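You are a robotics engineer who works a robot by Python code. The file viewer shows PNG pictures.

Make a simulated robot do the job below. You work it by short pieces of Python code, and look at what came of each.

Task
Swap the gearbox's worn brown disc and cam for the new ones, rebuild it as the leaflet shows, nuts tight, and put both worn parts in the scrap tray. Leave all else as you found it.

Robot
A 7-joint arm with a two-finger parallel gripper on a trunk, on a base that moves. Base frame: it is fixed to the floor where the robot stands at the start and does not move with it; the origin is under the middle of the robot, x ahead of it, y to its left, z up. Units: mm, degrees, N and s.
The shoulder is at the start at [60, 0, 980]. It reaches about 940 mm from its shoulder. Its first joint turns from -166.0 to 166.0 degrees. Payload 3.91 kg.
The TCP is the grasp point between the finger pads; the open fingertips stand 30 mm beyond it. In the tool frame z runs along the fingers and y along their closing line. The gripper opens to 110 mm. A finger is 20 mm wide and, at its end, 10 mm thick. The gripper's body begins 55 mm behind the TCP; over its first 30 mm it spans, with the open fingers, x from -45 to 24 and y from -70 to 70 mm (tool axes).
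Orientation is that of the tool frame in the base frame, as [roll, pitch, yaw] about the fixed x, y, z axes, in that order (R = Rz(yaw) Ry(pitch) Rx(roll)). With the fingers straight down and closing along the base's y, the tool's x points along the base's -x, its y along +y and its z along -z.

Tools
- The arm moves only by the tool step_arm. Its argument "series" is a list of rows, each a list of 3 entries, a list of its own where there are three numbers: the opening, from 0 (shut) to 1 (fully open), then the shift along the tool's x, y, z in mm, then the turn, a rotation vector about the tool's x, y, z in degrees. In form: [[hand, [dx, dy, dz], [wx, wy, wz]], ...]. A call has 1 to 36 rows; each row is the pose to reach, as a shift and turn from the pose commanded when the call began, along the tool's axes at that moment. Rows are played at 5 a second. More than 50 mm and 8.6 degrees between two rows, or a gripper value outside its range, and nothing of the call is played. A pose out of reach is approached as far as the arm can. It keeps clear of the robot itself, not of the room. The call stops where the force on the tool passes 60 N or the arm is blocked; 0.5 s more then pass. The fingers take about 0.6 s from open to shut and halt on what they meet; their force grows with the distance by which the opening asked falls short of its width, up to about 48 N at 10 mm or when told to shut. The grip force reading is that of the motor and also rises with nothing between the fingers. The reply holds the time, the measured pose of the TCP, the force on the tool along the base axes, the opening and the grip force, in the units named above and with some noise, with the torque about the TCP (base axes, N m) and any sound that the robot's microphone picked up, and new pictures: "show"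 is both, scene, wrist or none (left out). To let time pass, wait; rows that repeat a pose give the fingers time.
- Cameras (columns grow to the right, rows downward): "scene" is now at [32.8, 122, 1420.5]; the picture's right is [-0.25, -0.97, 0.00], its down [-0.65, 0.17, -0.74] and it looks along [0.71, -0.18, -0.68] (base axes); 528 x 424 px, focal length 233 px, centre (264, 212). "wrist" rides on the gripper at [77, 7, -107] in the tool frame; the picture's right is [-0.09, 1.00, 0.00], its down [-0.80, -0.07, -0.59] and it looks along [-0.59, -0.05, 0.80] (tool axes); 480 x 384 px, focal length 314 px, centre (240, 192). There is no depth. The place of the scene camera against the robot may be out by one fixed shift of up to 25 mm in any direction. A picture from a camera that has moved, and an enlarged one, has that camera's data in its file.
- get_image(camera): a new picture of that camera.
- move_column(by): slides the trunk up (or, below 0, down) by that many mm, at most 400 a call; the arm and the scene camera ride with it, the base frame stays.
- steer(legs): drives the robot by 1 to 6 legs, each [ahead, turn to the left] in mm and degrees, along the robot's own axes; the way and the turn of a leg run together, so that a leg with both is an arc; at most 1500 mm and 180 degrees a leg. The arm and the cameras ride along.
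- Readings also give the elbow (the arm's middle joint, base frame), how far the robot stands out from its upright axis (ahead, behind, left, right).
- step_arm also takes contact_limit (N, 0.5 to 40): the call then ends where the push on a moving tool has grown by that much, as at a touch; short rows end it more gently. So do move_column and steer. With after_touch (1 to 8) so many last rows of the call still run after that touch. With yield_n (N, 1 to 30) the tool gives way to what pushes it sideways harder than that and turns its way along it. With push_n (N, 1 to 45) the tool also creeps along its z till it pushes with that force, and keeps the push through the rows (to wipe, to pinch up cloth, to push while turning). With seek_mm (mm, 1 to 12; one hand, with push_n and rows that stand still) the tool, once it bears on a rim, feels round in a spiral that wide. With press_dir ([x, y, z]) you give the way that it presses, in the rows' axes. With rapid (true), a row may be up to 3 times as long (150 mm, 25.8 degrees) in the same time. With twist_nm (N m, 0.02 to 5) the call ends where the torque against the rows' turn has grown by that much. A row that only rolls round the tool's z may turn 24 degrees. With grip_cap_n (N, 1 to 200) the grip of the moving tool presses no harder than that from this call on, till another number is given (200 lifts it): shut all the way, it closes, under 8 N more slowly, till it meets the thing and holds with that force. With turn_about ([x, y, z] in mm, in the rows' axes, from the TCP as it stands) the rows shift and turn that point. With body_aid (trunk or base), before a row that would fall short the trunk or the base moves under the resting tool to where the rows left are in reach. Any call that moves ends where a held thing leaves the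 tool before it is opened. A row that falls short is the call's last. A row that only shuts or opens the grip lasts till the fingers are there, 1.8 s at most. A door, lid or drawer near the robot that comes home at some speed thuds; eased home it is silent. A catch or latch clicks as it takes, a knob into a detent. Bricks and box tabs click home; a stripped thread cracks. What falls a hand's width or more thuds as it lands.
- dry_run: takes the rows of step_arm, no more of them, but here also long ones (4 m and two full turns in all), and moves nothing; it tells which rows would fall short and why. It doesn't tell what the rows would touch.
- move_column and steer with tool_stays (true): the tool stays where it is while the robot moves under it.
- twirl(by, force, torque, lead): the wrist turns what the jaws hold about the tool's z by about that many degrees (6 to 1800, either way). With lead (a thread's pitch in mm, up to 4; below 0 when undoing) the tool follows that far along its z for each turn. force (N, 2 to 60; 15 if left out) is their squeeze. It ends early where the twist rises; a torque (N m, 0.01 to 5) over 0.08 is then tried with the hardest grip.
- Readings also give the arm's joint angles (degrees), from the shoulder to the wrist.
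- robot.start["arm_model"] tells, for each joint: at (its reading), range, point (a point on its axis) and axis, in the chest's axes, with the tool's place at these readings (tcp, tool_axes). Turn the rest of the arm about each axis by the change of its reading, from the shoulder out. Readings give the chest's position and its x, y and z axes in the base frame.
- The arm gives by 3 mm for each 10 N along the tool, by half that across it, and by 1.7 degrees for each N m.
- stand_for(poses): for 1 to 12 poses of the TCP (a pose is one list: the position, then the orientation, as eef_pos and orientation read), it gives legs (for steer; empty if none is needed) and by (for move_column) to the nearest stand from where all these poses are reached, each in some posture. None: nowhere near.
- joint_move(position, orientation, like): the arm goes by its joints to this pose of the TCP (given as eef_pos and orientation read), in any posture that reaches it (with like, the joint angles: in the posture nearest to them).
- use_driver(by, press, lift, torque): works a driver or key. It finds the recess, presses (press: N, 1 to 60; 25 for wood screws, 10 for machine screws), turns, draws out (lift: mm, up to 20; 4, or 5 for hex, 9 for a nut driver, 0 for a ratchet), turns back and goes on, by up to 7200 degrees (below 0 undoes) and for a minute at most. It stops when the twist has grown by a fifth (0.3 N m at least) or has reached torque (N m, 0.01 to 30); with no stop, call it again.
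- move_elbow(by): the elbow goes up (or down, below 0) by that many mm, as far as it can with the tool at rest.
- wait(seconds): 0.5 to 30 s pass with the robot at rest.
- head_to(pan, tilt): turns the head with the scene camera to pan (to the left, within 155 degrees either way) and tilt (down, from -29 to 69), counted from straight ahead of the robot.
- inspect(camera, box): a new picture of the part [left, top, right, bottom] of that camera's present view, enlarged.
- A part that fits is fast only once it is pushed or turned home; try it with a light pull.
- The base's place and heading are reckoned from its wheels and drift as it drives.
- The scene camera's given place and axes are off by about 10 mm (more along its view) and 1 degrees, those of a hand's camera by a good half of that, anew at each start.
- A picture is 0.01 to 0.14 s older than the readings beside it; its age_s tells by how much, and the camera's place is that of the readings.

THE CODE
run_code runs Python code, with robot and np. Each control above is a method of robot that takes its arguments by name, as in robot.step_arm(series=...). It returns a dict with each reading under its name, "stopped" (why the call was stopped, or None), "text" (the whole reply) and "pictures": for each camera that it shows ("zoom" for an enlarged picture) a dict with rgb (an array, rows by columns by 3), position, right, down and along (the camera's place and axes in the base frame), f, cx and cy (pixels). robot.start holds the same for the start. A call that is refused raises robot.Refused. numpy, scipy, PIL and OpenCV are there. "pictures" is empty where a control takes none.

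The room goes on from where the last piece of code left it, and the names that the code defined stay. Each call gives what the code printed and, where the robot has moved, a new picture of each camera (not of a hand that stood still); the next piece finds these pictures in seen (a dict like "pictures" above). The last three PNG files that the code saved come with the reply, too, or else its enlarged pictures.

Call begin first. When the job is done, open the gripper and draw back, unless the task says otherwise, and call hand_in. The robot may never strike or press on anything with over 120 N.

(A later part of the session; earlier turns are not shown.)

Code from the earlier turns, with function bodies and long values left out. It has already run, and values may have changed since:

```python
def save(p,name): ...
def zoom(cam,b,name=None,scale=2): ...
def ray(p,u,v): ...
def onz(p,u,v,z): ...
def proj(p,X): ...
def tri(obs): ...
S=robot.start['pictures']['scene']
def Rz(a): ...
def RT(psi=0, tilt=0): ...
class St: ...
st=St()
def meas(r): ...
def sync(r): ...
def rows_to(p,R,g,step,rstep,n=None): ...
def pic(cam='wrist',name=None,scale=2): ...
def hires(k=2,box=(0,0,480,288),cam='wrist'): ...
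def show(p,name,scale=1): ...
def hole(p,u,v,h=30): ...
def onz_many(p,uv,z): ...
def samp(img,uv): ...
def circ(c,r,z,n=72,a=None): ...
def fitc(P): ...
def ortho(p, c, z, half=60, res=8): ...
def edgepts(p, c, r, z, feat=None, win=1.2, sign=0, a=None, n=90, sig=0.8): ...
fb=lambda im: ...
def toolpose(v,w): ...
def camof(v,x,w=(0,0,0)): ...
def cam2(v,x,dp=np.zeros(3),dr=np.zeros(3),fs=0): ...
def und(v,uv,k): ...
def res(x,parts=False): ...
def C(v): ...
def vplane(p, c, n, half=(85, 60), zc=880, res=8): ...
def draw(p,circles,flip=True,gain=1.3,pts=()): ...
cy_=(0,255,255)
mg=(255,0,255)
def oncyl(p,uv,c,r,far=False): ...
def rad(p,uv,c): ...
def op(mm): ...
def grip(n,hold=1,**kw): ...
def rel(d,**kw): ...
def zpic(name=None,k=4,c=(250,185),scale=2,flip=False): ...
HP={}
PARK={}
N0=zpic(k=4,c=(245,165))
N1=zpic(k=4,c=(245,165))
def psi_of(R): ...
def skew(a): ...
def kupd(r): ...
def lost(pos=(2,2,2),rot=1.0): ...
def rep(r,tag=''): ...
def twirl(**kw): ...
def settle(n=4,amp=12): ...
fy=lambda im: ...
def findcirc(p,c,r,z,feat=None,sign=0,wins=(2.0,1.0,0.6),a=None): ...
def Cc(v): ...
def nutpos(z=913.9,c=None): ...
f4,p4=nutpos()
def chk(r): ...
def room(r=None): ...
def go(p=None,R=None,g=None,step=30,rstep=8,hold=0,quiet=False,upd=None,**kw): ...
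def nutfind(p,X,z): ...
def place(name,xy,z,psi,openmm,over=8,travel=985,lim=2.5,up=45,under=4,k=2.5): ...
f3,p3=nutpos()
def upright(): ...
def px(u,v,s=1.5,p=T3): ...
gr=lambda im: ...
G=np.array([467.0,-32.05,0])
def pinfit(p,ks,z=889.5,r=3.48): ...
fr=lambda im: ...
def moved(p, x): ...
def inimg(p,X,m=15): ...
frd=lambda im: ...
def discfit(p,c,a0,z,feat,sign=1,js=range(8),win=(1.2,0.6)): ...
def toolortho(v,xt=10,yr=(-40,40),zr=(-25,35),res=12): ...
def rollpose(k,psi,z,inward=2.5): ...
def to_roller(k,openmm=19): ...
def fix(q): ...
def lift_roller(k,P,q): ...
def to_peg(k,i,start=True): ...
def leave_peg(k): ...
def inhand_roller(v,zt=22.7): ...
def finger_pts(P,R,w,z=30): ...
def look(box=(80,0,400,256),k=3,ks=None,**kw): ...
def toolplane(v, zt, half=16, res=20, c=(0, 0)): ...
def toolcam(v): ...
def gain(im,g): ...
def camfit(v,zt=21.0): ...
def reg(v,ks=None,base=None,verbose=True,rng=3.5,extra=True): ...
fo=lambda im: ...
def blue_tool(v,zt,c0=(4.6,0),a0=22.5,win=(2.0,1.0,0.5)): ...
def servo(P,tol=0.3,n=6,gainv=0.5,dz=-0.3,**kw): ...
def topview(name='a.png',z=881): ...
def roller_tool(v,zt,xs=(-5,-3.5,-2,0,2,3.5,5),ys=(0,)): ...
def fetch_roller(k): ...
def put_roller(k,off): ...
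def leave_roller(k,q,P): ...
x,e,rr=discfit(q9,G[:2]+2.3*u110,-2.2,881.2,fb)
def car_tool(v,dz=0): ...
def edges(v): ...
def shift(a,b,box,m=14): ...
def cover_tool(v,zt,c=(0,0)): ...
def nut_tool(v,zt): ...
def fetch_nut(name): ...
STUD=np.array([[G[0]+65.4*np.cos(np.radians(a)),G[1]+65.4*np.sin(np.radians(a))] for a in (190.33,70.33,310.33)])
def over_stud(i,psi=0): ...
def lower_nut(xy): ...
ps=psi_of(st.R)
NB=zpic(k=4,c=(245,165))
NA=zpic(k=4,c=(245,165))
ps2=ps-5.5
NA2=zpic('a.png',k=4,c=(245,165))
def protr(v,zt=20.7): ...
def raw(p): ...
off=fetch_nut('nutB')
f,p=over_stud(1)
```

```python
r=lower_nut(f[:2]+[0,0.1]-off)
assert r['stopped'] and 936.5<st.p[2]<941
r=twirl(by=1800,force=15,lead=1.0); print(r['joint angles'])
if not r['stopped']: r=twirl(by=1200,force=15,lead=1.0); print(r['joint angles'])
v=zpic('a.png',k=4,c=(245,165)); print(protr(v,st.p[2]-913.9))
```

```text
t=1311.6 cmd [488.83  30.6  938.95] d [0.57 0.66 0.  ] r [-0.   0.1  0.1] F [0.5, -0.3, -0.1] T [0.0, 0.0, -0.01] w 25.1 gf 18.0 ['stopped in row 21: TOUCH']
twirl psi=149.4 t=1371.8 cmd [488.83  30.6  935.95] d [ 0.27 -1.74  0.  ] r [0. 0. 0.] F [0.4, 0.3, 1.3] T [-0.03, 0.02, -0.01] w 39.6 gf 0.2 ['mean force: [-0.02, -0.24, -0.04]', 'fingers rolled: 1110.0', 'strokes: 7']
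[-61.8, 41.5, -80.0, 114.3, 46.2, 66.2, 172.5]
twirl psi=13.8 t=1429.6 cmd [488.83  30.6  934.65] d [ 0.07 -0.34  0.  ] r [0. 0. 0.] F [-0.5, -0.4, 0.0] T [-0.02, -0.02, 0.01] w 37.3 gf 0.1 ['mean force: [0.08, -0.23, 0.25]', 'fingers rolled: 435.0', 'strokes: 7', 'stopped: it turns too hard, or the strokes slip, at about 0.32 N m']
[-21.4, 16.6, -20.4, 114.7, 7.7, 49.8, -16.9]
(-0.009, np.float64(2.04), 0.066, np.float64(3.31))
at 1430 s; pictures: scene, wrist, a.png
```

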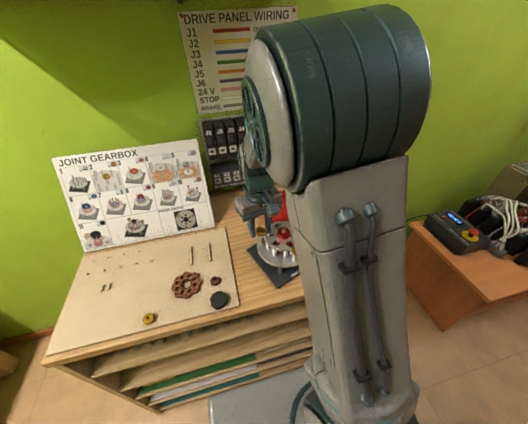

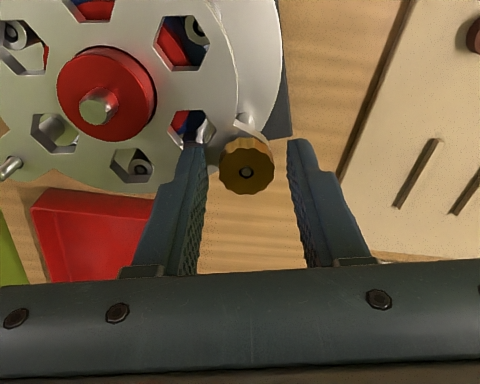

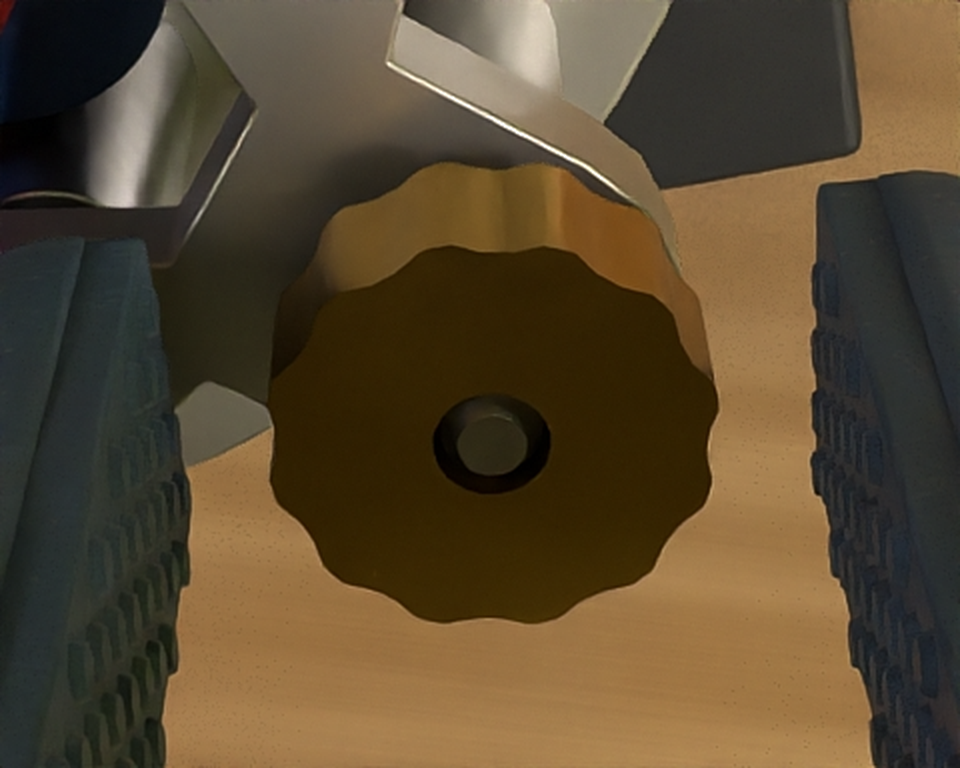

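```python
def snug(n=5):
    ps=psi_of(st.R); go(R=RT(ps),hold=1,quiet=True)
    grip(200,hold=2)
    for k in range(n):
        cur=psi_of(st.R)
        r=go(R=RT(cur-5),rstep=1.3,hold=0,quiet=True,twist_nm=0.38)
        r2=robot.wait(seconds=0.5); st.last=r2
        print(k,'T',r['ft_torque'],'after',r2['ft_torque'],round(psi_of(meas(r)[1])-ps,1),r['width'],r['stopped'],[l for l in (r['text']+'\n'+r2['text']).split('\n') if 'heard' in l])
        if r['stopped'] or (r['ft_torque'][2]>0.38 and k>=2): break
    st.Rw=RT(psi_of(st.R))
    go(g=op(36),hold=2,quiet=True)
    v=zpic(k=4,c=(245,165)); print('protrusion',protr(v)); return v
vB=snug()
rel([0,0,25],step=6,quiet=True,hold=1)
go([st.p[0],st.p[1],985],RT(0),quiet=True,hold=1); upright()
off=fetch_nut('nutC')
f,p=over_stud(2)
```

```text
grip t=1431.1 cmd [488.83  30.6  934.65] d [ 0.07 -0.44  0.  ] r [ 0.22 -0.05  0.  ] F [0.1, -0.3, 0.0] T [-0.03, 0.01, 0.01] w 24.2 gf 48.3 ['mean force: [0.07, -0.35, 0.39]']
0 T [-0.01, 0.01, 0.3] after [0.01, -0.02, 0.2] -4.4 24.2 None []
1 T [0.0, 0.01, 0.37] after [-0.02, 0.02, 0.17] -9.4 24.2 None []
2 T [0.03, -0.02, 0.18] after [0.02, 0.03, 0.1] -14.8 24.2 None []
3 T [0.01, -0.04, 0.38] after [0.02, -0.02, 0.16] -19.5 24.2 None []
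4 T [0.02, -0.03, 0.35] after [-0.01, -0.04, 0.19] -24.4 24.2 None []
protrusion (0.184, np.float64(1.99), 0.02, np.float64(3.33))
elbow [172.4, 35.5, 1345.4] [-24.5, 12.7, -23.2, 110.8, 5.5, 57.6, -1.4] [ 0.81 -0.31  0.05]
seen [0.78 0.31 3.31] 0.0194917424976484
seen [-0.37 -0.53  3.32] 0.018783178814654633
seen [-0.08  0.19  3.32] 0.01702357366151719
grip t=1456.3 cmd [360.67 349.72 843.  ] d [-0.48  0.03  0.35] r [-0.1  0.1  0.1] F [-0.1, -0.5, 0.7] T [-0.04, 0.02, 0.0] w 23.5 gf 18.7 ['mean force: [0.04, -0.24, 0.35]']
in hand [0.01 0.11 3.26] 0.07753549761765366
stud [509.56 -81.95   2.68] 0.10076211963866966 [ 0.23 -0.05]
at 1465 s; pictures: scene, wrist, a.png
```

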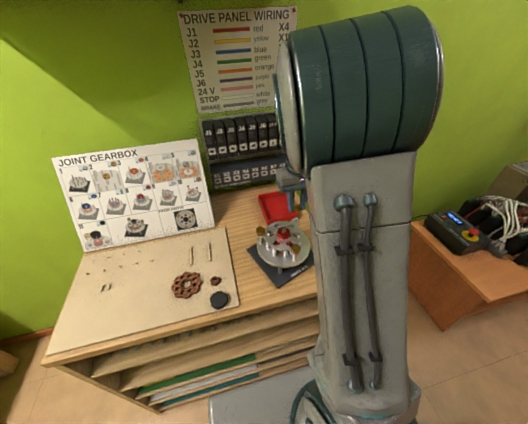

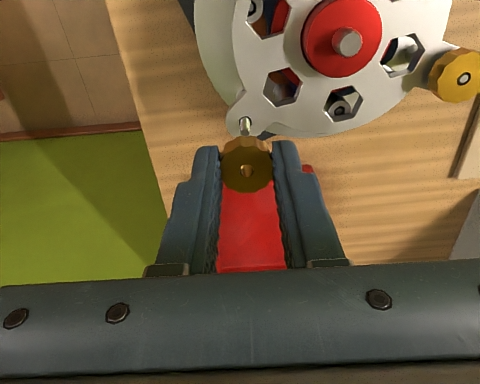

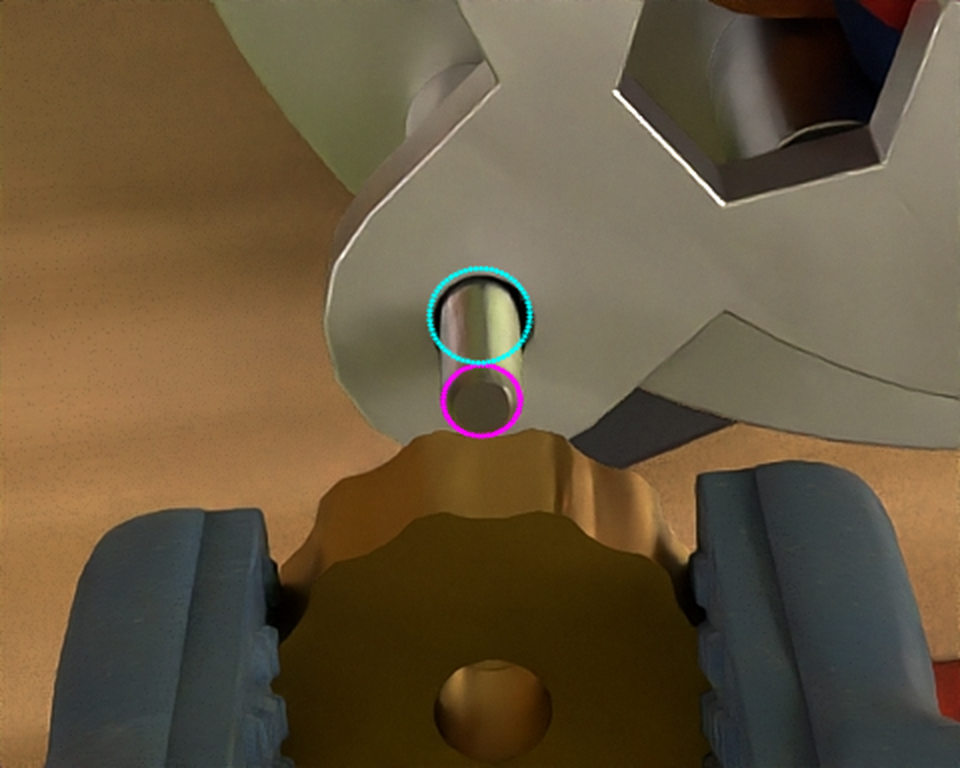

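```python
tip=onz(p,482/2,407/2,913.6); print(tip)
r=lower_nut(tip[:2]-off)
assert r['stopped'] and 936.5<st.p[2]<941
r=twirl(by=1800,force=15,lead=1.0); print(r['joint angles'])
if not r['stopped']: r=twirl(by=1200,force=15,lead=1.0); print(r['joint angles'])
v=zpic('a.png',k=4,c=(245,165)); print(protr(v,st.p[2]-913.9))
```

```text
[510.02 -81.98 913.6 ]
 t=1471.4 cmd [510.01 -82.09 939.05] d [-0.42  0.14  0.  ] r [-0.1  0.1  0.1] F [-0.3, -1.3, -1.0] T [-0.03, 0.02, 0.0] w 23.5 gf 18.8 ['stopped in row 21: TOUCH']
twirl psi=139.5 t=1530.0 cmd [510.01 -82.09 935.25] d [-0.22  0.84  0.  ] r [0. 0. 0.] F [0.1, -0.4, -0.5] T [-0.01, -0.01, 0.04] w 37.7 gf 0.0 ['mean force: [0.05, 0.07, -0.22]', 'fingers rolled: 1120.0', 'strokes: 7']
[-42.0, 39.7, -72.8, 109.4, 43.3, 64.6, 172.2]
twirl psi=-149.3 t=1579.3 cmd [510.01 -82.09 934.85] d [ 0.18 -0.66  0.  ] r [0. 0. 0.] F [-0.6, -0.7, 0.2] T [-0.01, 0.02, 0.02] w 37.2 gf 0.1 ['mean force: [-0.07, 0.38, 0.05]', 'fingers rolled: 408.0', 'strokes: 6', 'stopped: it turns too hard, or the strokes slip, at about 0.33 N m']
[-31.1, 27.6, -52.7, 109.6, 26.6, 55.6, 115.4]
(0.18, np.float64(1.97), 0.018, np.float64(3.31))
at 1579 s; pictures: scene, wrist, a.png
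```

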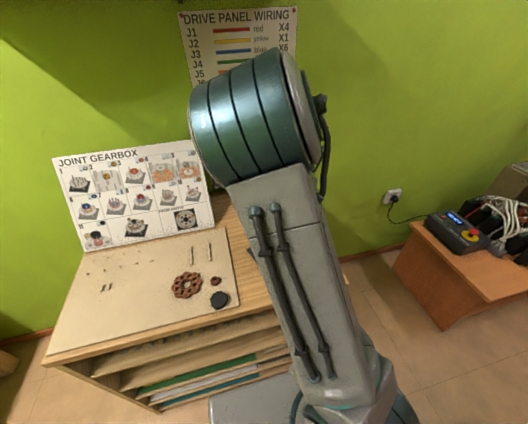

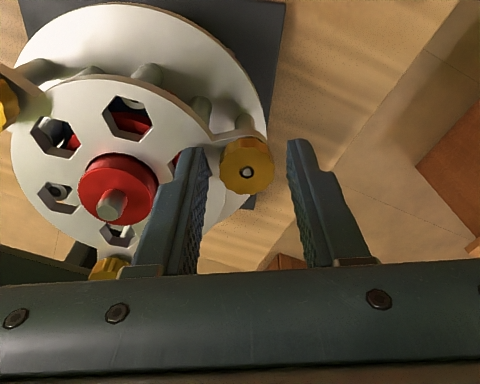

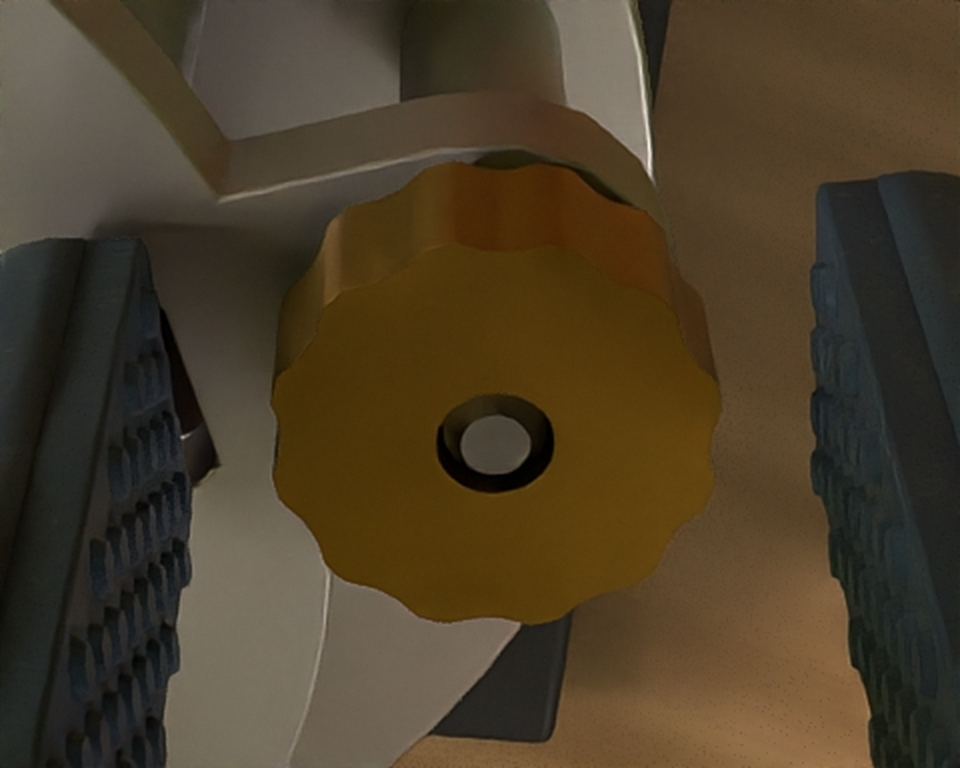

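```python
vC=snug(2)
rel([0,0,25],step=6,quiet=True,hold=1)
go([st.p[0],st.p[1],990],quiet=True,hold=1)
go(R=RT(-70),quiet=True,hold=1); go(R=RT(0),quiet=True,hold=1); upright()
P=PARK['pulley'][0]
go([440,100,990],g=op(58),quiet=True,hold=1); go([P[0],P[1],950],quiet=True,hold=1); go([P[0],P[1],910],quiet=True,hold=1); go([P[0],P[1],875],quiet=True,hold=1)
r=go([P[0],P[1],839.6],step=4,contact_limit=3,hold=2)
def pul_tool(v,zt=16.3):
    p=toolcam(v); f,e=findcirc(p,(0,0),21.5,-zt,gr,1,(2.5,1.2,0.5),a=np.arange(-75,76,2)); return f,e
v=zpic(k=2.5)
for n,w in (('pulley0',HP['pulley0']),('pulley',HP['pulley']),('parked',HP['pulley_parked']),('now',v)): print(n,pul_tool(w))
show(np.hstack([HP['pulley_parked']['rgb'],v['rgb']]),'a.png',1.5)
```

```text
grip t=1580.8 cmd [510.01 -82.09 934.85] d [ 0.28 -0.66  0.  ] r [ 0.02 -0.22  0.2 ] F [0.1, -0.2, 0.0] T [0.03, -0.03, 0.04] w 24.1 gf 48.2 ['mean force: [-0.16, -0.36, 0.23]']
0 T [-0.02, 0.01, 0.32] after [0.0, 0.01, 0.18] -4.2 24.1 None []
1 T [0.0, -0.03, 0.38] after [0.04, 0.01, 0.16] -9.0 24.1 None []
protrusion (0.175, np.float64(1.97), 0.02, np.float64(3.32))
elbow [198.5, 9.0, 1336.4] [-10.1, 16.2, -24.4, 105.4, 7.8, 59.7, -17.3] [0.87 0.47 0.17]
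 t=1601.0 cmd [365.  175.  839.6] d [-0.51 -0.95  0.05] r [ 0.1  0.2 -0. ] F [0.2, 0.2, -0.9] T [-0.03, 0.03, 0.0] w 58.3 gf 0.0 ['mean force: [-0.25, 0.0, 0.21]']
pulley0 (array([ 0.07,  0.03, 21.5 ]), 0.04690872314793104)
pulley (array([ 0.09,  0.02, 21.48]), 0.053168143998805206)
parked (array([ 0.1 , -0.07, 21.54]), 0.02136994928340208)
now (array([-1.03,  0.91, 21.2 ]), 0.02608051796009292)
at 1601 s; pictures: scene, wrist, a.png
```

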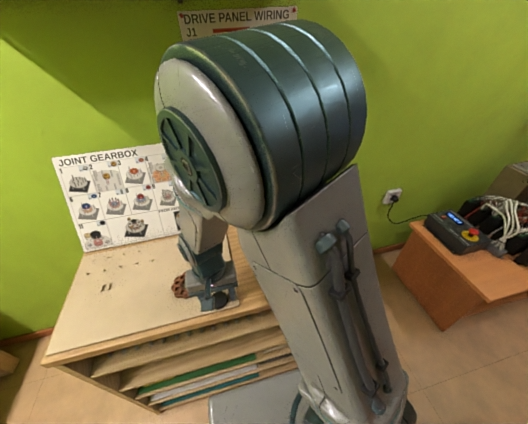

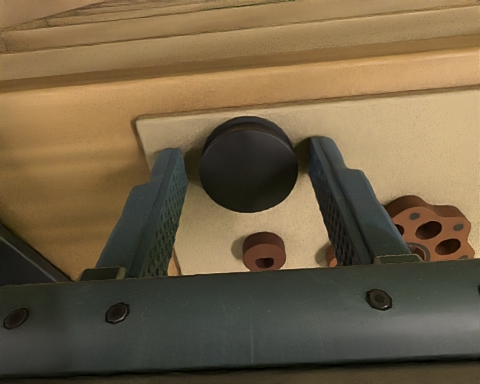

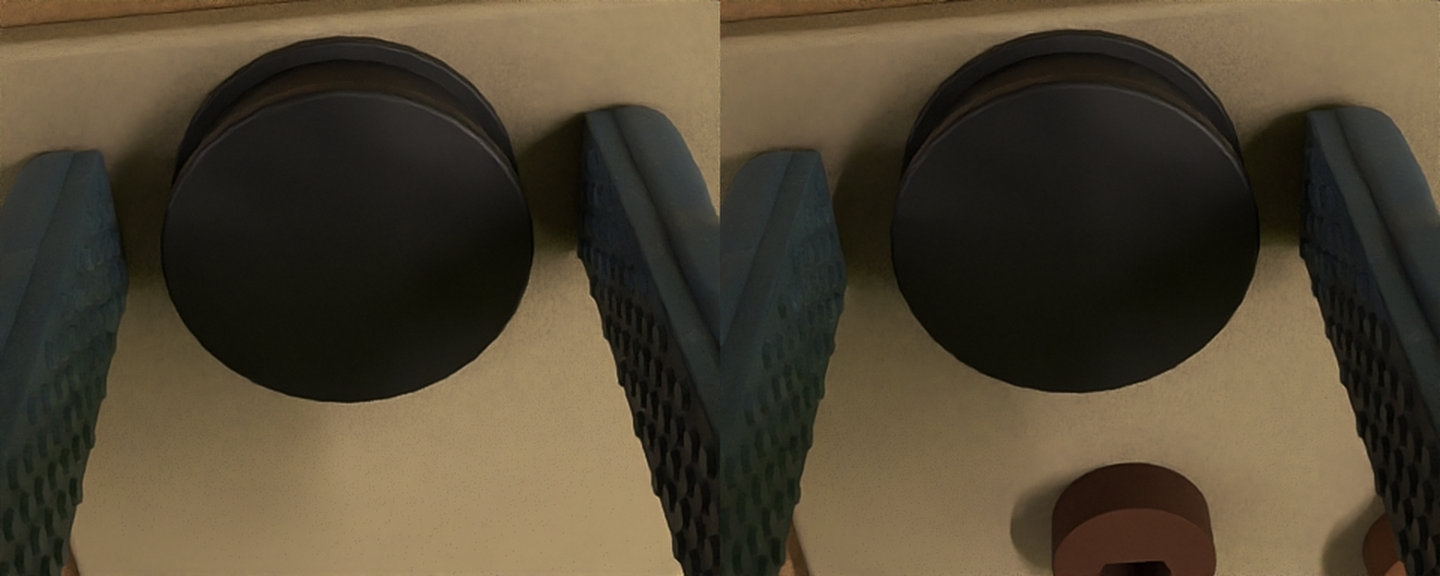

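```python
rel([0,0.8,-1.0],hold=2,contact_limit=4)
grip(40,hold=2)
rel([0,0,12],step=3,hold=1,quiet=True); rel([0,0,45],hold=1,quiet=True)
HP['pulley2']=zpic(k=2.5)
for zt in (16.3,17): print(pul_tool(HP['pulley2'],zt))
print(shift(HP['pulley'],HP['pulley2'],(130,20,340,120)),shift(HP['pulley'],HP['pulley2'],(150,220,320,280)))
go([st.p[0],st.p[1],990],quiet=True,hold=1); go([440,80,1005],quiet=True,hold=1)
go([G[0],G[1],1030],quiet=True,hold=1); go([G[0],G[1],1018],quiet=True,hold=1); go([G[0],G[1],1006],quiet=True,hold=2,step=6)
v=hires(3,(80,0,400,256)); p=Cc(v)
show(draw(p,[(G,4.8,923,cy_),(G,17.4,911.7,cy_)]+[(s_,3.3,913.9,mg) for s_ in STUD],flip=False),'a.png',1.3)
```

```text
t=1601.9 cmd [365.  175.8 838.6] d [0.39 0.25 0.25] r [ 0.1  0.1 -0. ] F [0.3, 1.1, 0.2] T [0.02, -0.02, -0.02] w 58.3 gf 0.0 ['mean force: [0.21, 0.29, -0.09]']
grip t=1603.3 cmd [365.  175.8 838.6] d [0.39 0.45 0.05] r [-0.   0.2  0. ] F [-0.3, 0.2, 0.9] T [0.01, -0.02, 0.01] w 42.5 gf 37.6 ['mean force: [-0.02, -0.1, 0.22]']
(array([-0.81,  0.14, 21.3 ]), 0.026797637810574315)
(array([-0.36,  0.11, 21.44]), 0.026429498494218606)
(array([-0.19, -4.31]), 0.7) (array([ 0.56, -4.44]), 0.92)
at 1612 s; pictures: scene, wrist, a.png
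```

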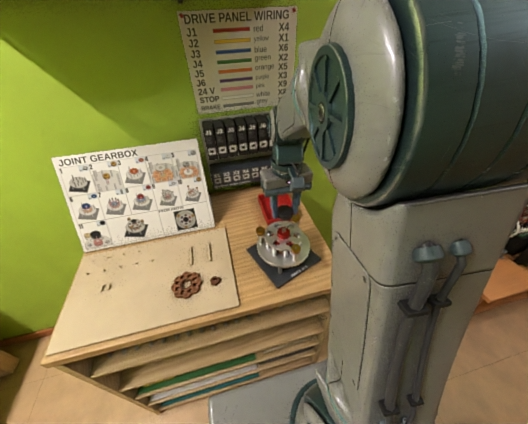

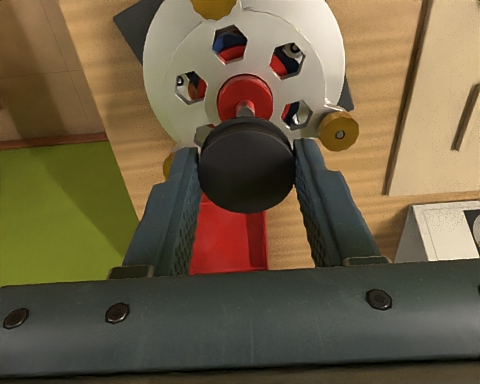

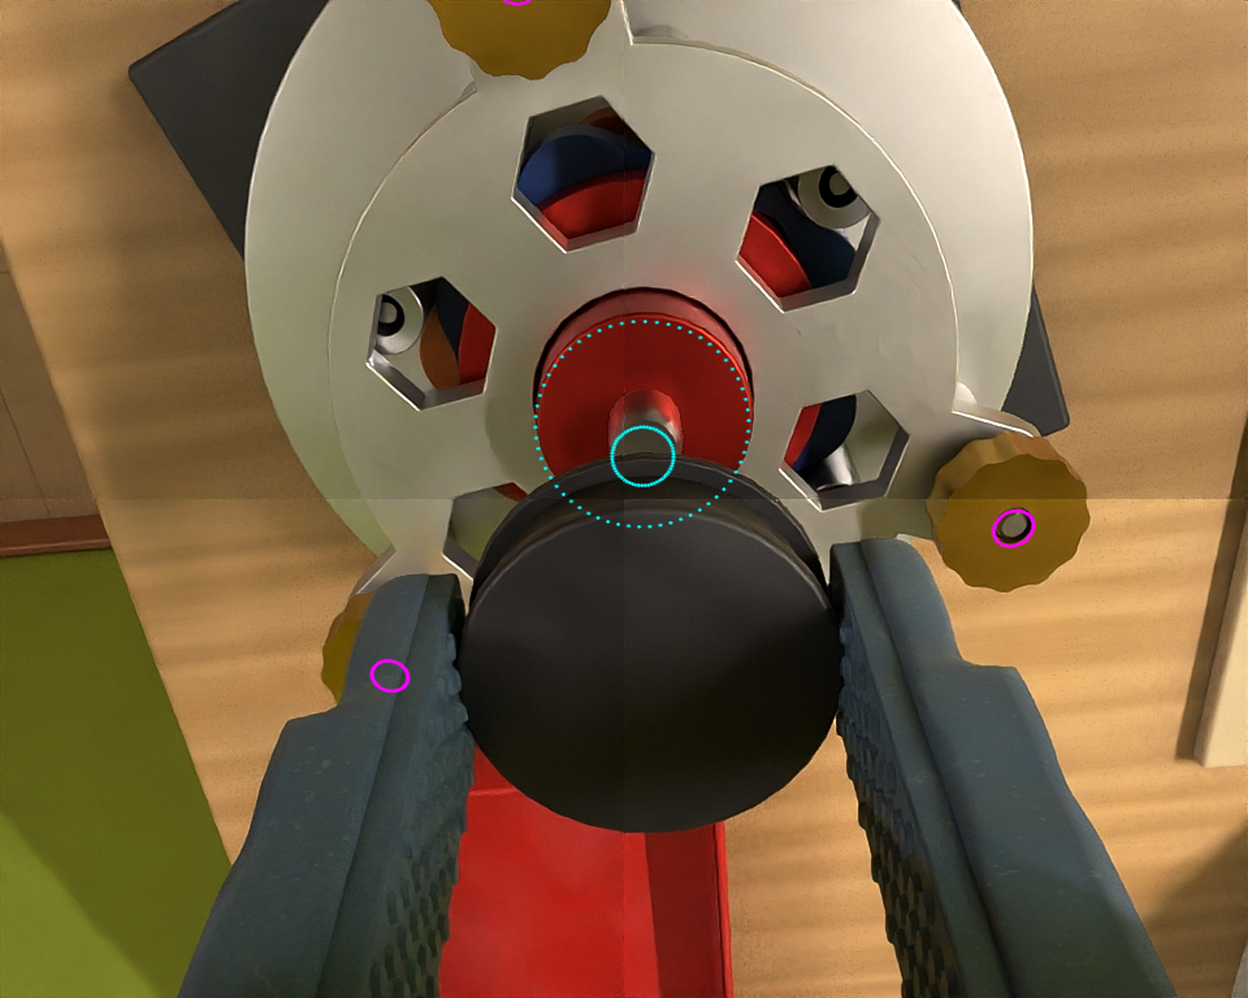

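```python
r=go([466.8,-31.7,958],step=6,hold=1,contact_limit=3); assert not r['stopped']
r=go([466.8,-31.7,941],step=0.7,hold=1,contact_limit=4)
v=zpic(k=2.5); show(np.hstack([HP['pulley0']['rgb'],v['rgb']]),'a.png',1.5)
```

```text
t=1613.8 cmd [466.8 -31.7 958. ] d [ 0.89 -0.05  0.55] r [ 0.1  0.2 -0. ] F [0.5, -0.8, -0.1] T [0.0, 0.02, 0.01] w 42.5 gf 37.3 []
 t=1619.2 cmd [466.8 -31.7 941. ] d [ 0.09 -0.95  1.85] r [-0.   0.2  0. ] F [-1.3, 0.1, 4.0] T [-0.06, 0.03, -0.01] w 42.5 gf 38.1 ['heard: snap']
at 1619 s; pictures: scene, wrist, a.png
```

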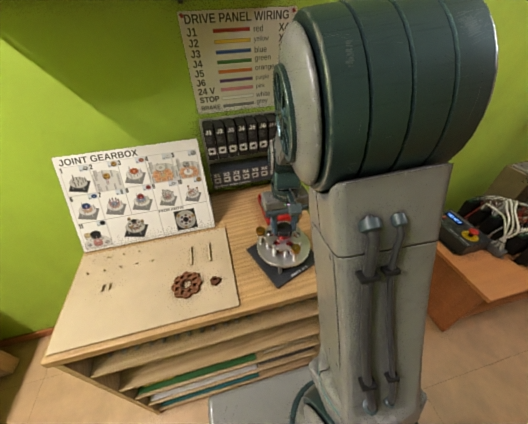

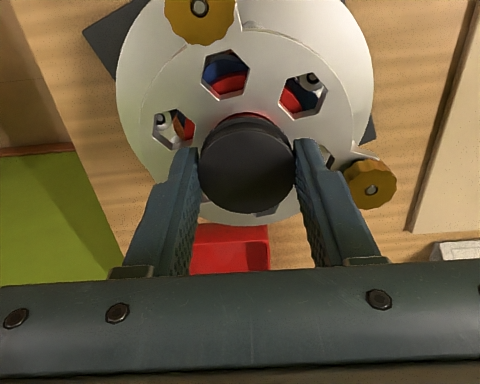

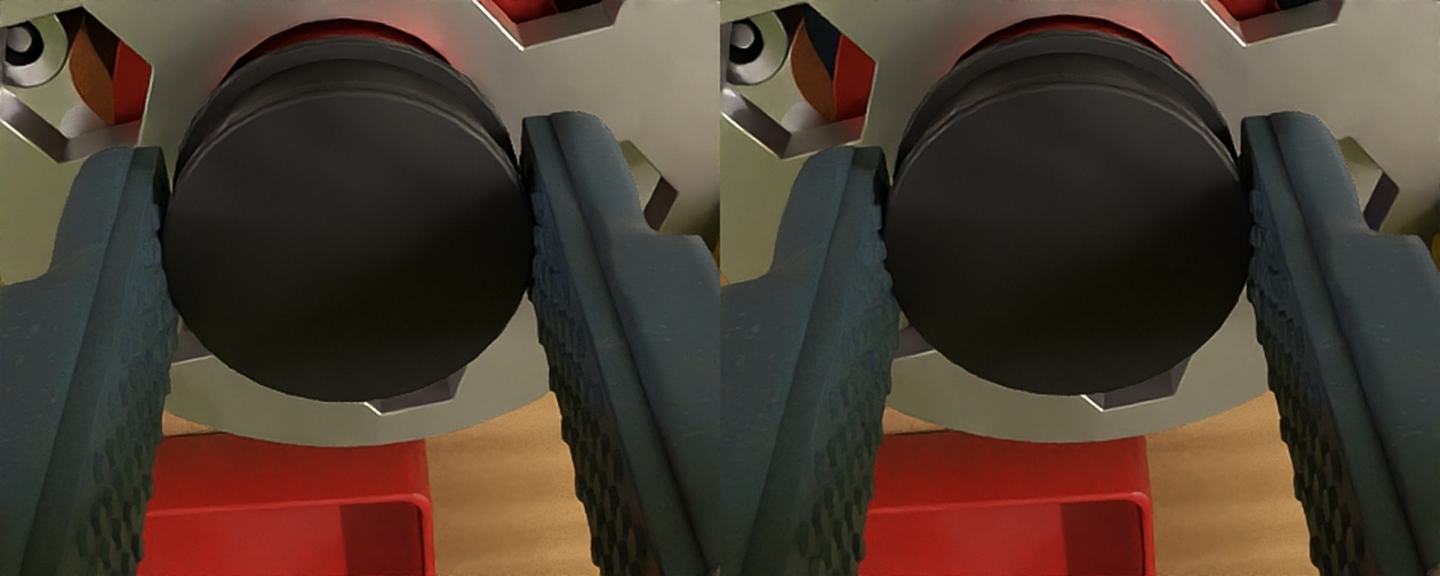

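```python
r=rel([0,0,-2],step=0.5,hold=3)
r=rel([0,0,3.3],step=0.7,hold=3)
for i in range(6):
    r=rel([0,0,0.6],hold=4,quiet=True); mf=r.get('mean force'); print(st.p[2].round(1),mf,[l for l in r['text'].split('\n') if 'heard' in l])
    if mf[2]<-2.2: break
```

```text
t=1620.7 cmd [466.8 -31.7 939. ] d [-0.01 -0.95  3.85] r [-0.   0.1  0. ] F [-1.2, -0.6, 8.4] T [-0.07, 0.05, -0.01] w 42.5 gf 37.8 ['mean force: [-0.67, 0.45, 8.05]']
 t=1622.4 cmd [466.8 -31.7 942.3] d [-0.01 -0.95  0.55] r [-0.   0.1  0. ] F [-0.1, 0.4, 2.2] T [-0.02, 0.01, -0.02] w 42.5 gf 37.7 ['mean force: [0.1, 0.25, 2.59]']
942.9 [-0.15, 0.12, 0.01] []
943.5 [0.1, 0.2, -2.06] []
944.1 [0.13, -0.16, -1.97] []
944.7 [0.12, 0.07, -1.65] []
945.3 [-0.07, -0.15, -1.84] []
945.9 [-0.4, 0.3, -3.32] []
at 1629 s; pictures: scene, wrist
```

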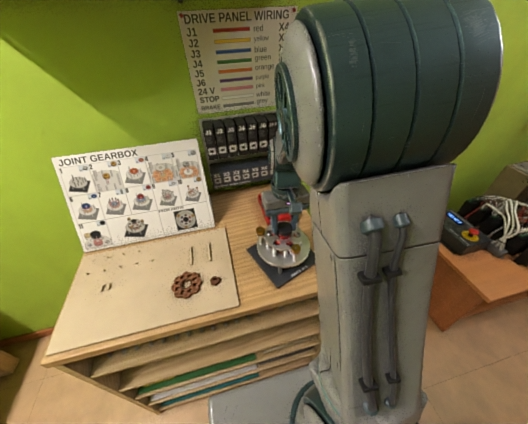

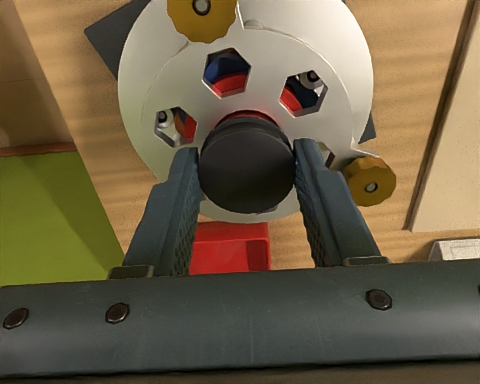

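```python
r=go([466.8,-31.7,940.3],step=0.7,hold=3)
r=go([466.8,-31.7,942.3],step=0.7,hold=2)
go(g=op(58),hold=2,quiet=True)
rel([0,0,25],step=5,quiet=True,hold=1); go([st.p[0],st.p[1],1000],quiet=True,hold=1)
go([610,-70,990],RT(0,0),g=1,quiet=True,hold=2); Tr1=hires(2,(0,0,480,288))
go([640,-70,970],RT(0,25),quiet=True,hold=2); Tr2=hires(2,(0,0,480,288))
show(Tr1,'a.png'); show(Tr2,'b.png')
```

```text
t=1631.5 cmd [466.8 -31.7 940.3] d [0.79 0.35 4.25] r [-0.   0.1  0. ] F [-0.4, 0.6, 5.3] T [-0.07, 0.0, -0.04] w 42.5 gf 37.8 ['mean force: [-0.96, 0.02, 5.11]']
 t=1632.6 cmd [466.8 -31.7 942.3] d [0.89 0.25 2.25] r [-0.   0.1  0. ] F [0.4, -0.6, -0.2] T [-0.03, 0.01, 0.01] w 42.5 gf 37.3 ['mean force: [-0.33, -0.39, -0.31]']
at 1639 s; pictures: scene, wrist, a.png, b.png
```

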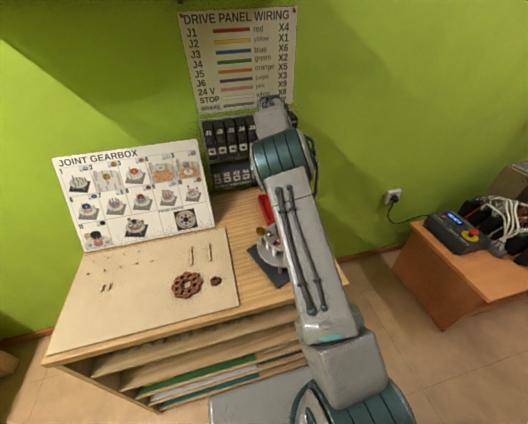

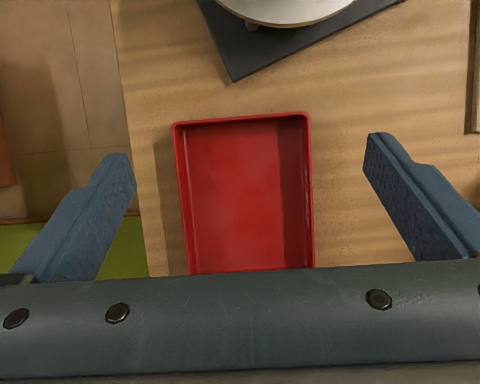

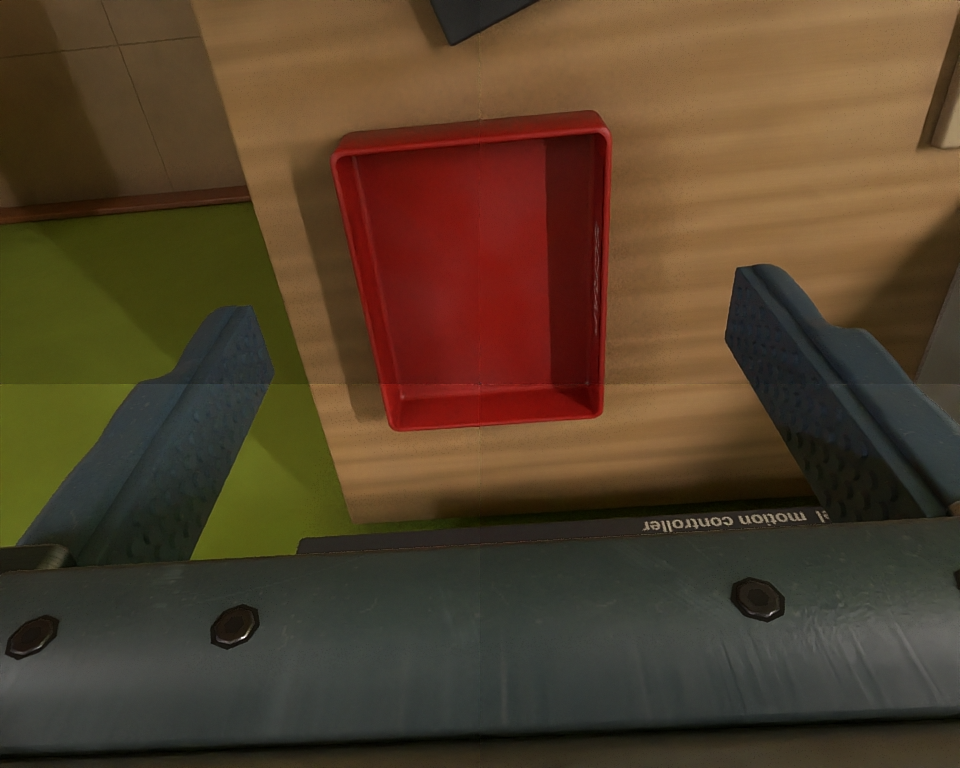

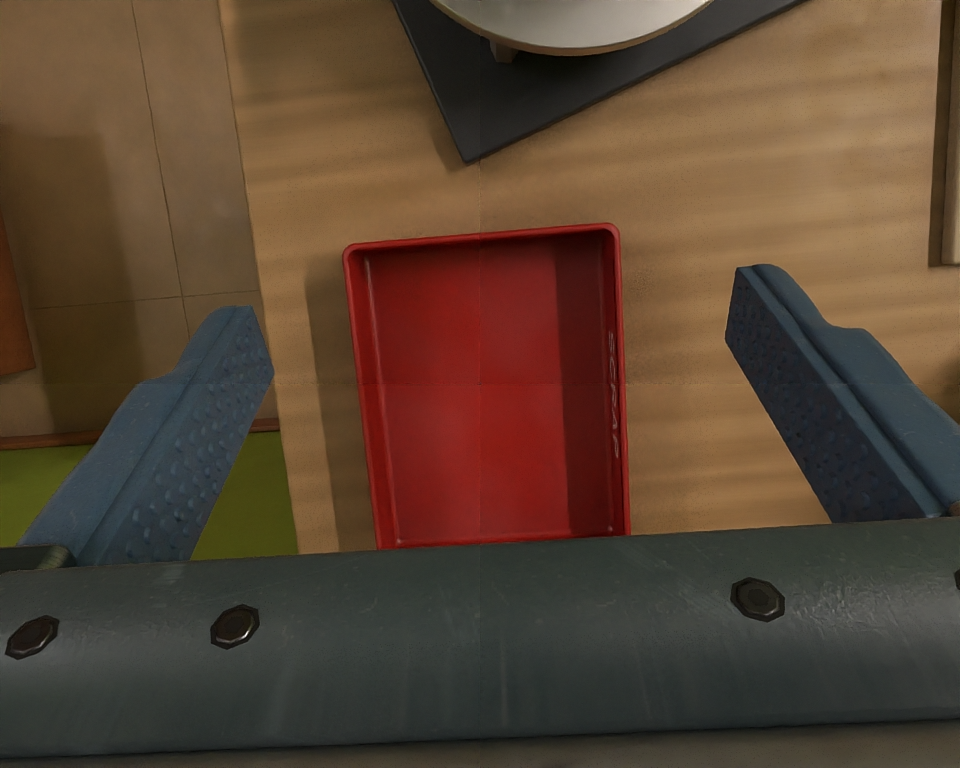

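```python
a,b=C(Tr1),C(Tr2)
c1=tri([(a,335,155),(b,346,251)]); c2=tri([(a,607,129),(b,616,228)]); print(c1,c2)
z=(c1[0][2]+c2[0][2])/2
print(onz_many(a,[(335,155),(607,129),(602,415),(392,429)],z))
print('floor',onz_many(a,[(402,400),(588,385)],808))
print('table far edge',onz_many(a,[(352,521),(760,500)],805))
Cp=dict(S); print('panel',tri([(a,298,541),(S,296,175)]))
```

```text
(array([ 605.01, -131.25,  826.81]), [0.10029787066958225, 0.10029787066955012]) (array([604.34, -20.67, 826.09]), [0.5903840125791108, 0.5903840125790886])
[[ 605.1  -131.24  826.45]
 [ 604.21  -21.33  826.45]
 [ 750.76  -18.93  826.45]
 [ 751.02 -132.26  826.45]]
floor [[ 745.7  -127.81  808.  ]
 [ 743.97  -23.94  808.  ]]
table far edge [[ 845.17 -177.25  805.  ]
 [ 847.58   88.33  805.  ]]
panel (array([ 690.96, -152.2 ,  951.9 ]), [12.619719395010762, 12.619719395010975])
at 1639 s; pictures: none, as the robot has not moved
```

```python
go([610,-100,1000],RT(0,-10),quiet=True,hold=2); Pn1=hires(2,(0,0,480,288))
go([610,20,1000],RT(0,-10),quiet=True,hold=2); Pn2=hires(2,(0,0,480,288))
show(Pn1['rgb'][:600],'a.png'); show(Pn2['rgb'][:600],'b.png')
```

```text
at 1642 s; pictures: scene, wrist, a.png, b.png
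```

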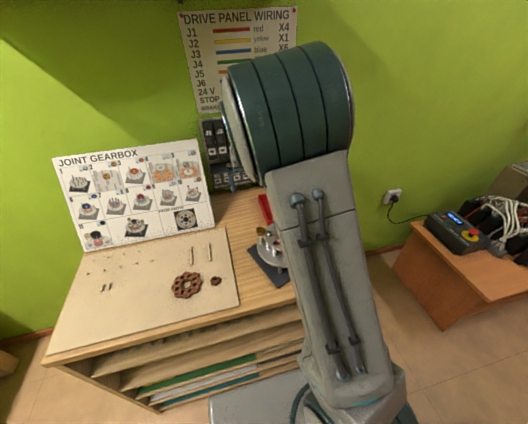

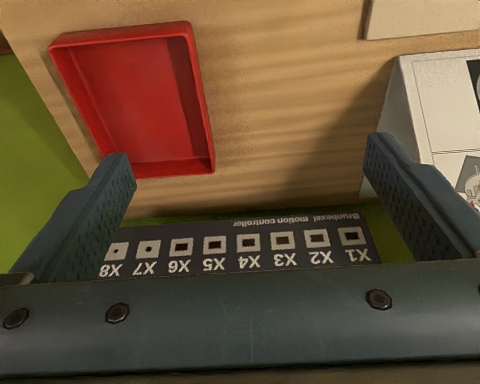

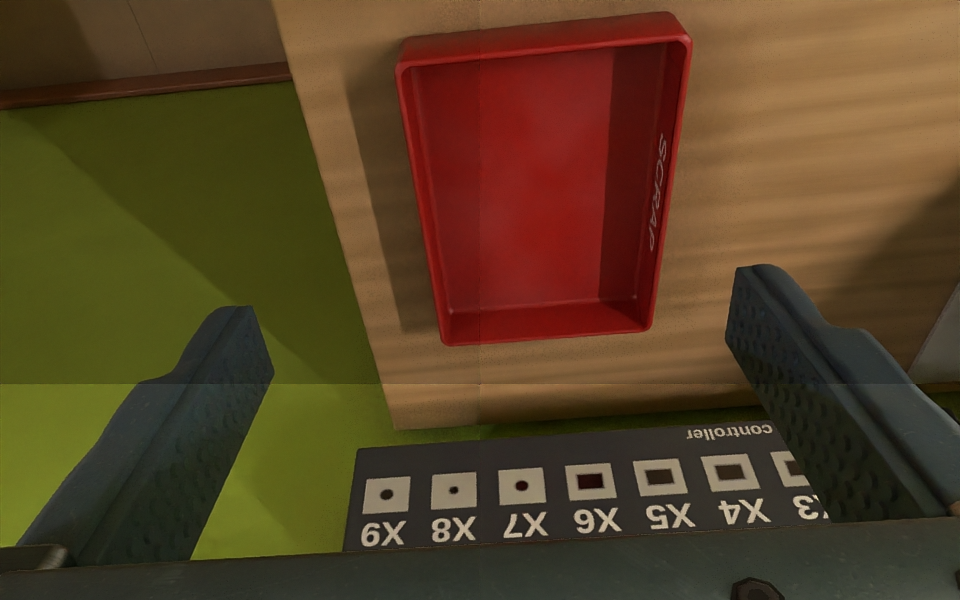

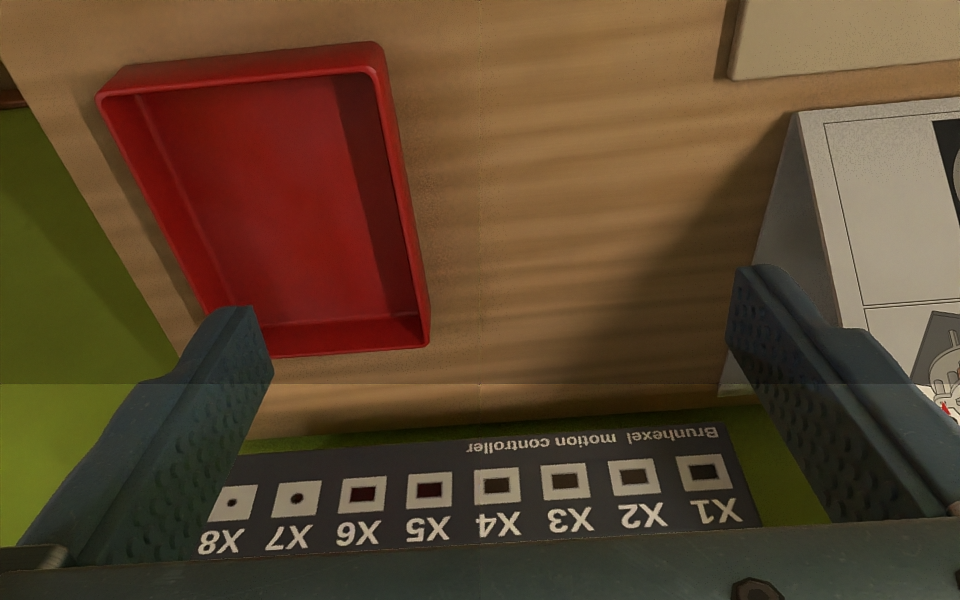

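```python
X,e=tri([(C(Pn1),521,485),(C(Pn2),297,497)]); print('panel',X,e)
assert X[0]>815
go([560,60,1000],RT(0),quiet=True,hold=1); upright()
P=PARK['wd'][0]; print(P)
go([P[0]+20,P[1]-30,975],RT(-90),g=op(90),quiet=True,hold=1)
go([P[0],P[1],930],quiet=True,hold=1); go([P[0],P[1],895],quiet=True,hold=1); go([P[0],P[1],862],quiet=True,hold=2,step=10)
v=hires(3,(80,20,400,276))
p=toolcam(v); f,e=findcirc(p,(5,0),13,-43.6,frd,0,(3,1.5,.7)); x,e,rr=discfit(p,(5,0),23,-43.6,frd,1,win=(3,1.5,.5)); print(f,x,e,rr)
show(draw(p,[(x[:2],40,-43.6,mg)],flip=False),'a.png')
```

```text
panel [795.4  -94.87 891.95] [0.3657994615876716, 0.36579946158776305]
Traceback (most recent call last):
  File "code117", line 3, in <module>
    assert X[0]>815
           ^^^^^^^^
AssertionError
at 1642 s; pictures: none, as the robot has not moved
```

```python
go([580,20,1030],RT(0,-20),quiet=True,hold=1)
go([580,20,1060],RT(0,-35),quiet=True,hold=2); Pn3=hires(2,(0,0,480,288))
go([580,-100,1060],RT(0,-35),quiet=True,hold=2); Pn4=hires(2,(0,0,480,288))
show(Pn3['rgb'][:600],'a.png'); show(Pn4['rgb'][:600],'b.png')
```

```text
at 1646 s; pictures: scene, wrist, a.png, b.png
```

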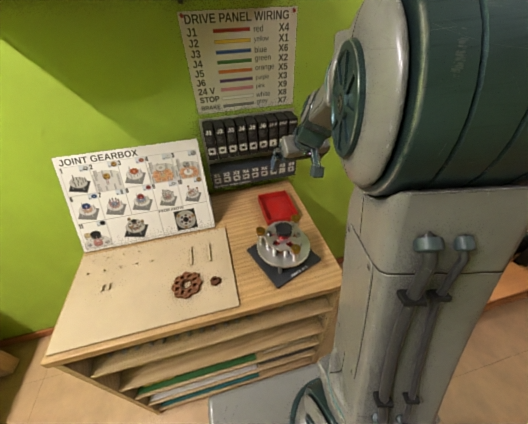

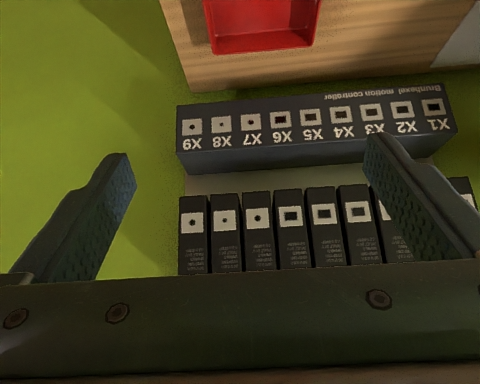

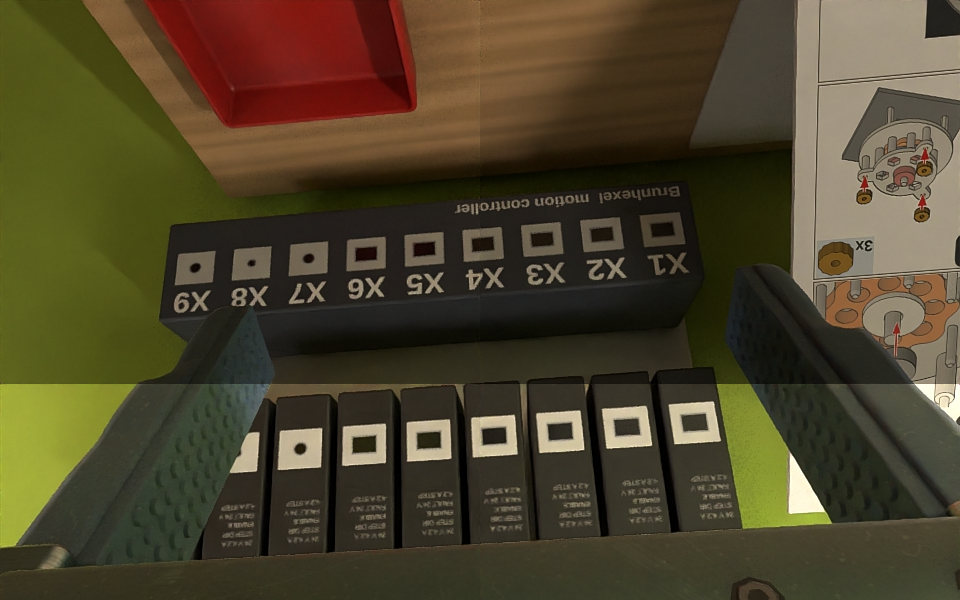

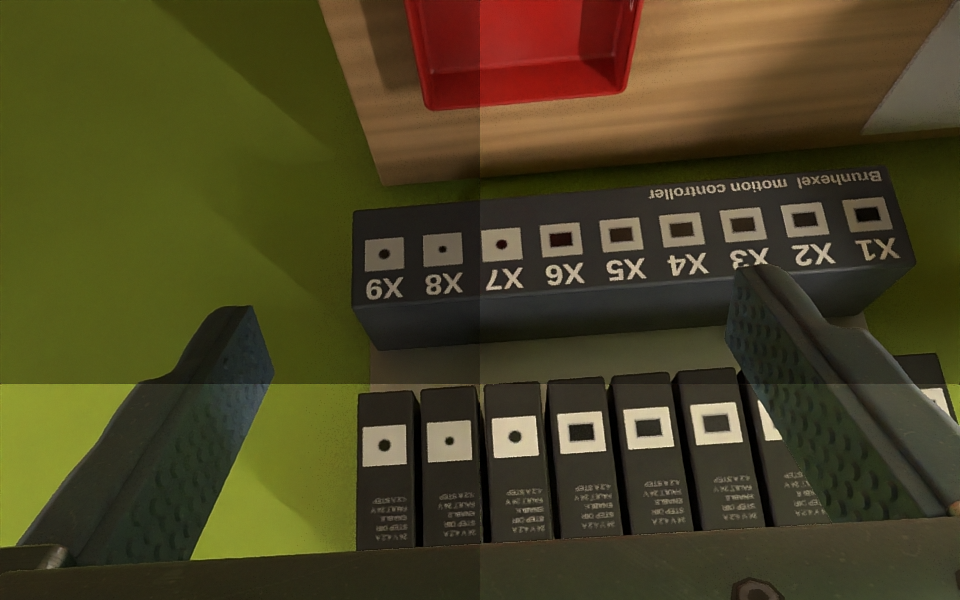

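```python
X,e=tri([(C(Pn3),300,449),(C(Pn4),515,436)]); print('drive',X,e)
assert X[0]>780
go([560,-40,1030],RT(0),quiet=True,hold=1)
go([520,100,1000],RT(0),quiet=True,hold=1); upright()
P=PARK['wd'][0]; print(P)
go([P[0]+20,P[1]-30,975],RT(-90),g=op(90),quiet=True,hold=1)
go([P[0],P[1],930],quiet=True,hold=1); go([P[0],P[1],895],quiet=True,hold=1); go([P[0],P[1],862],quiet=True,hold=2,step=10)
v=hires(3,(80,20,400,276))
p=toolcam(v); x,e,rr=discfit(p,(5,0),23,-43.6,frd,1,win=(3,1.5,.5)); print(x,e,rr)
show(draw(p,[(x[:2],40,-43.6,mg)],flip=False),'a.png')
```

```text
drive [ 798.72  -96.03 1012.67] [0.04524705401829276, 0.04524705401864948]
elbow [194.8, 67.3, 1333.5] [-32.9, 17.8, -25.3, 101.5, 8.5, 62.5, 4.6] [-0.34  0.47  0.55]
[434.97 262.   837.95]
[ 3.01 -0.31 22.98 25.05] 0.008802159190991699 6.552000588209087
at 1655 s; pictures: scene, wrist, a.png
```

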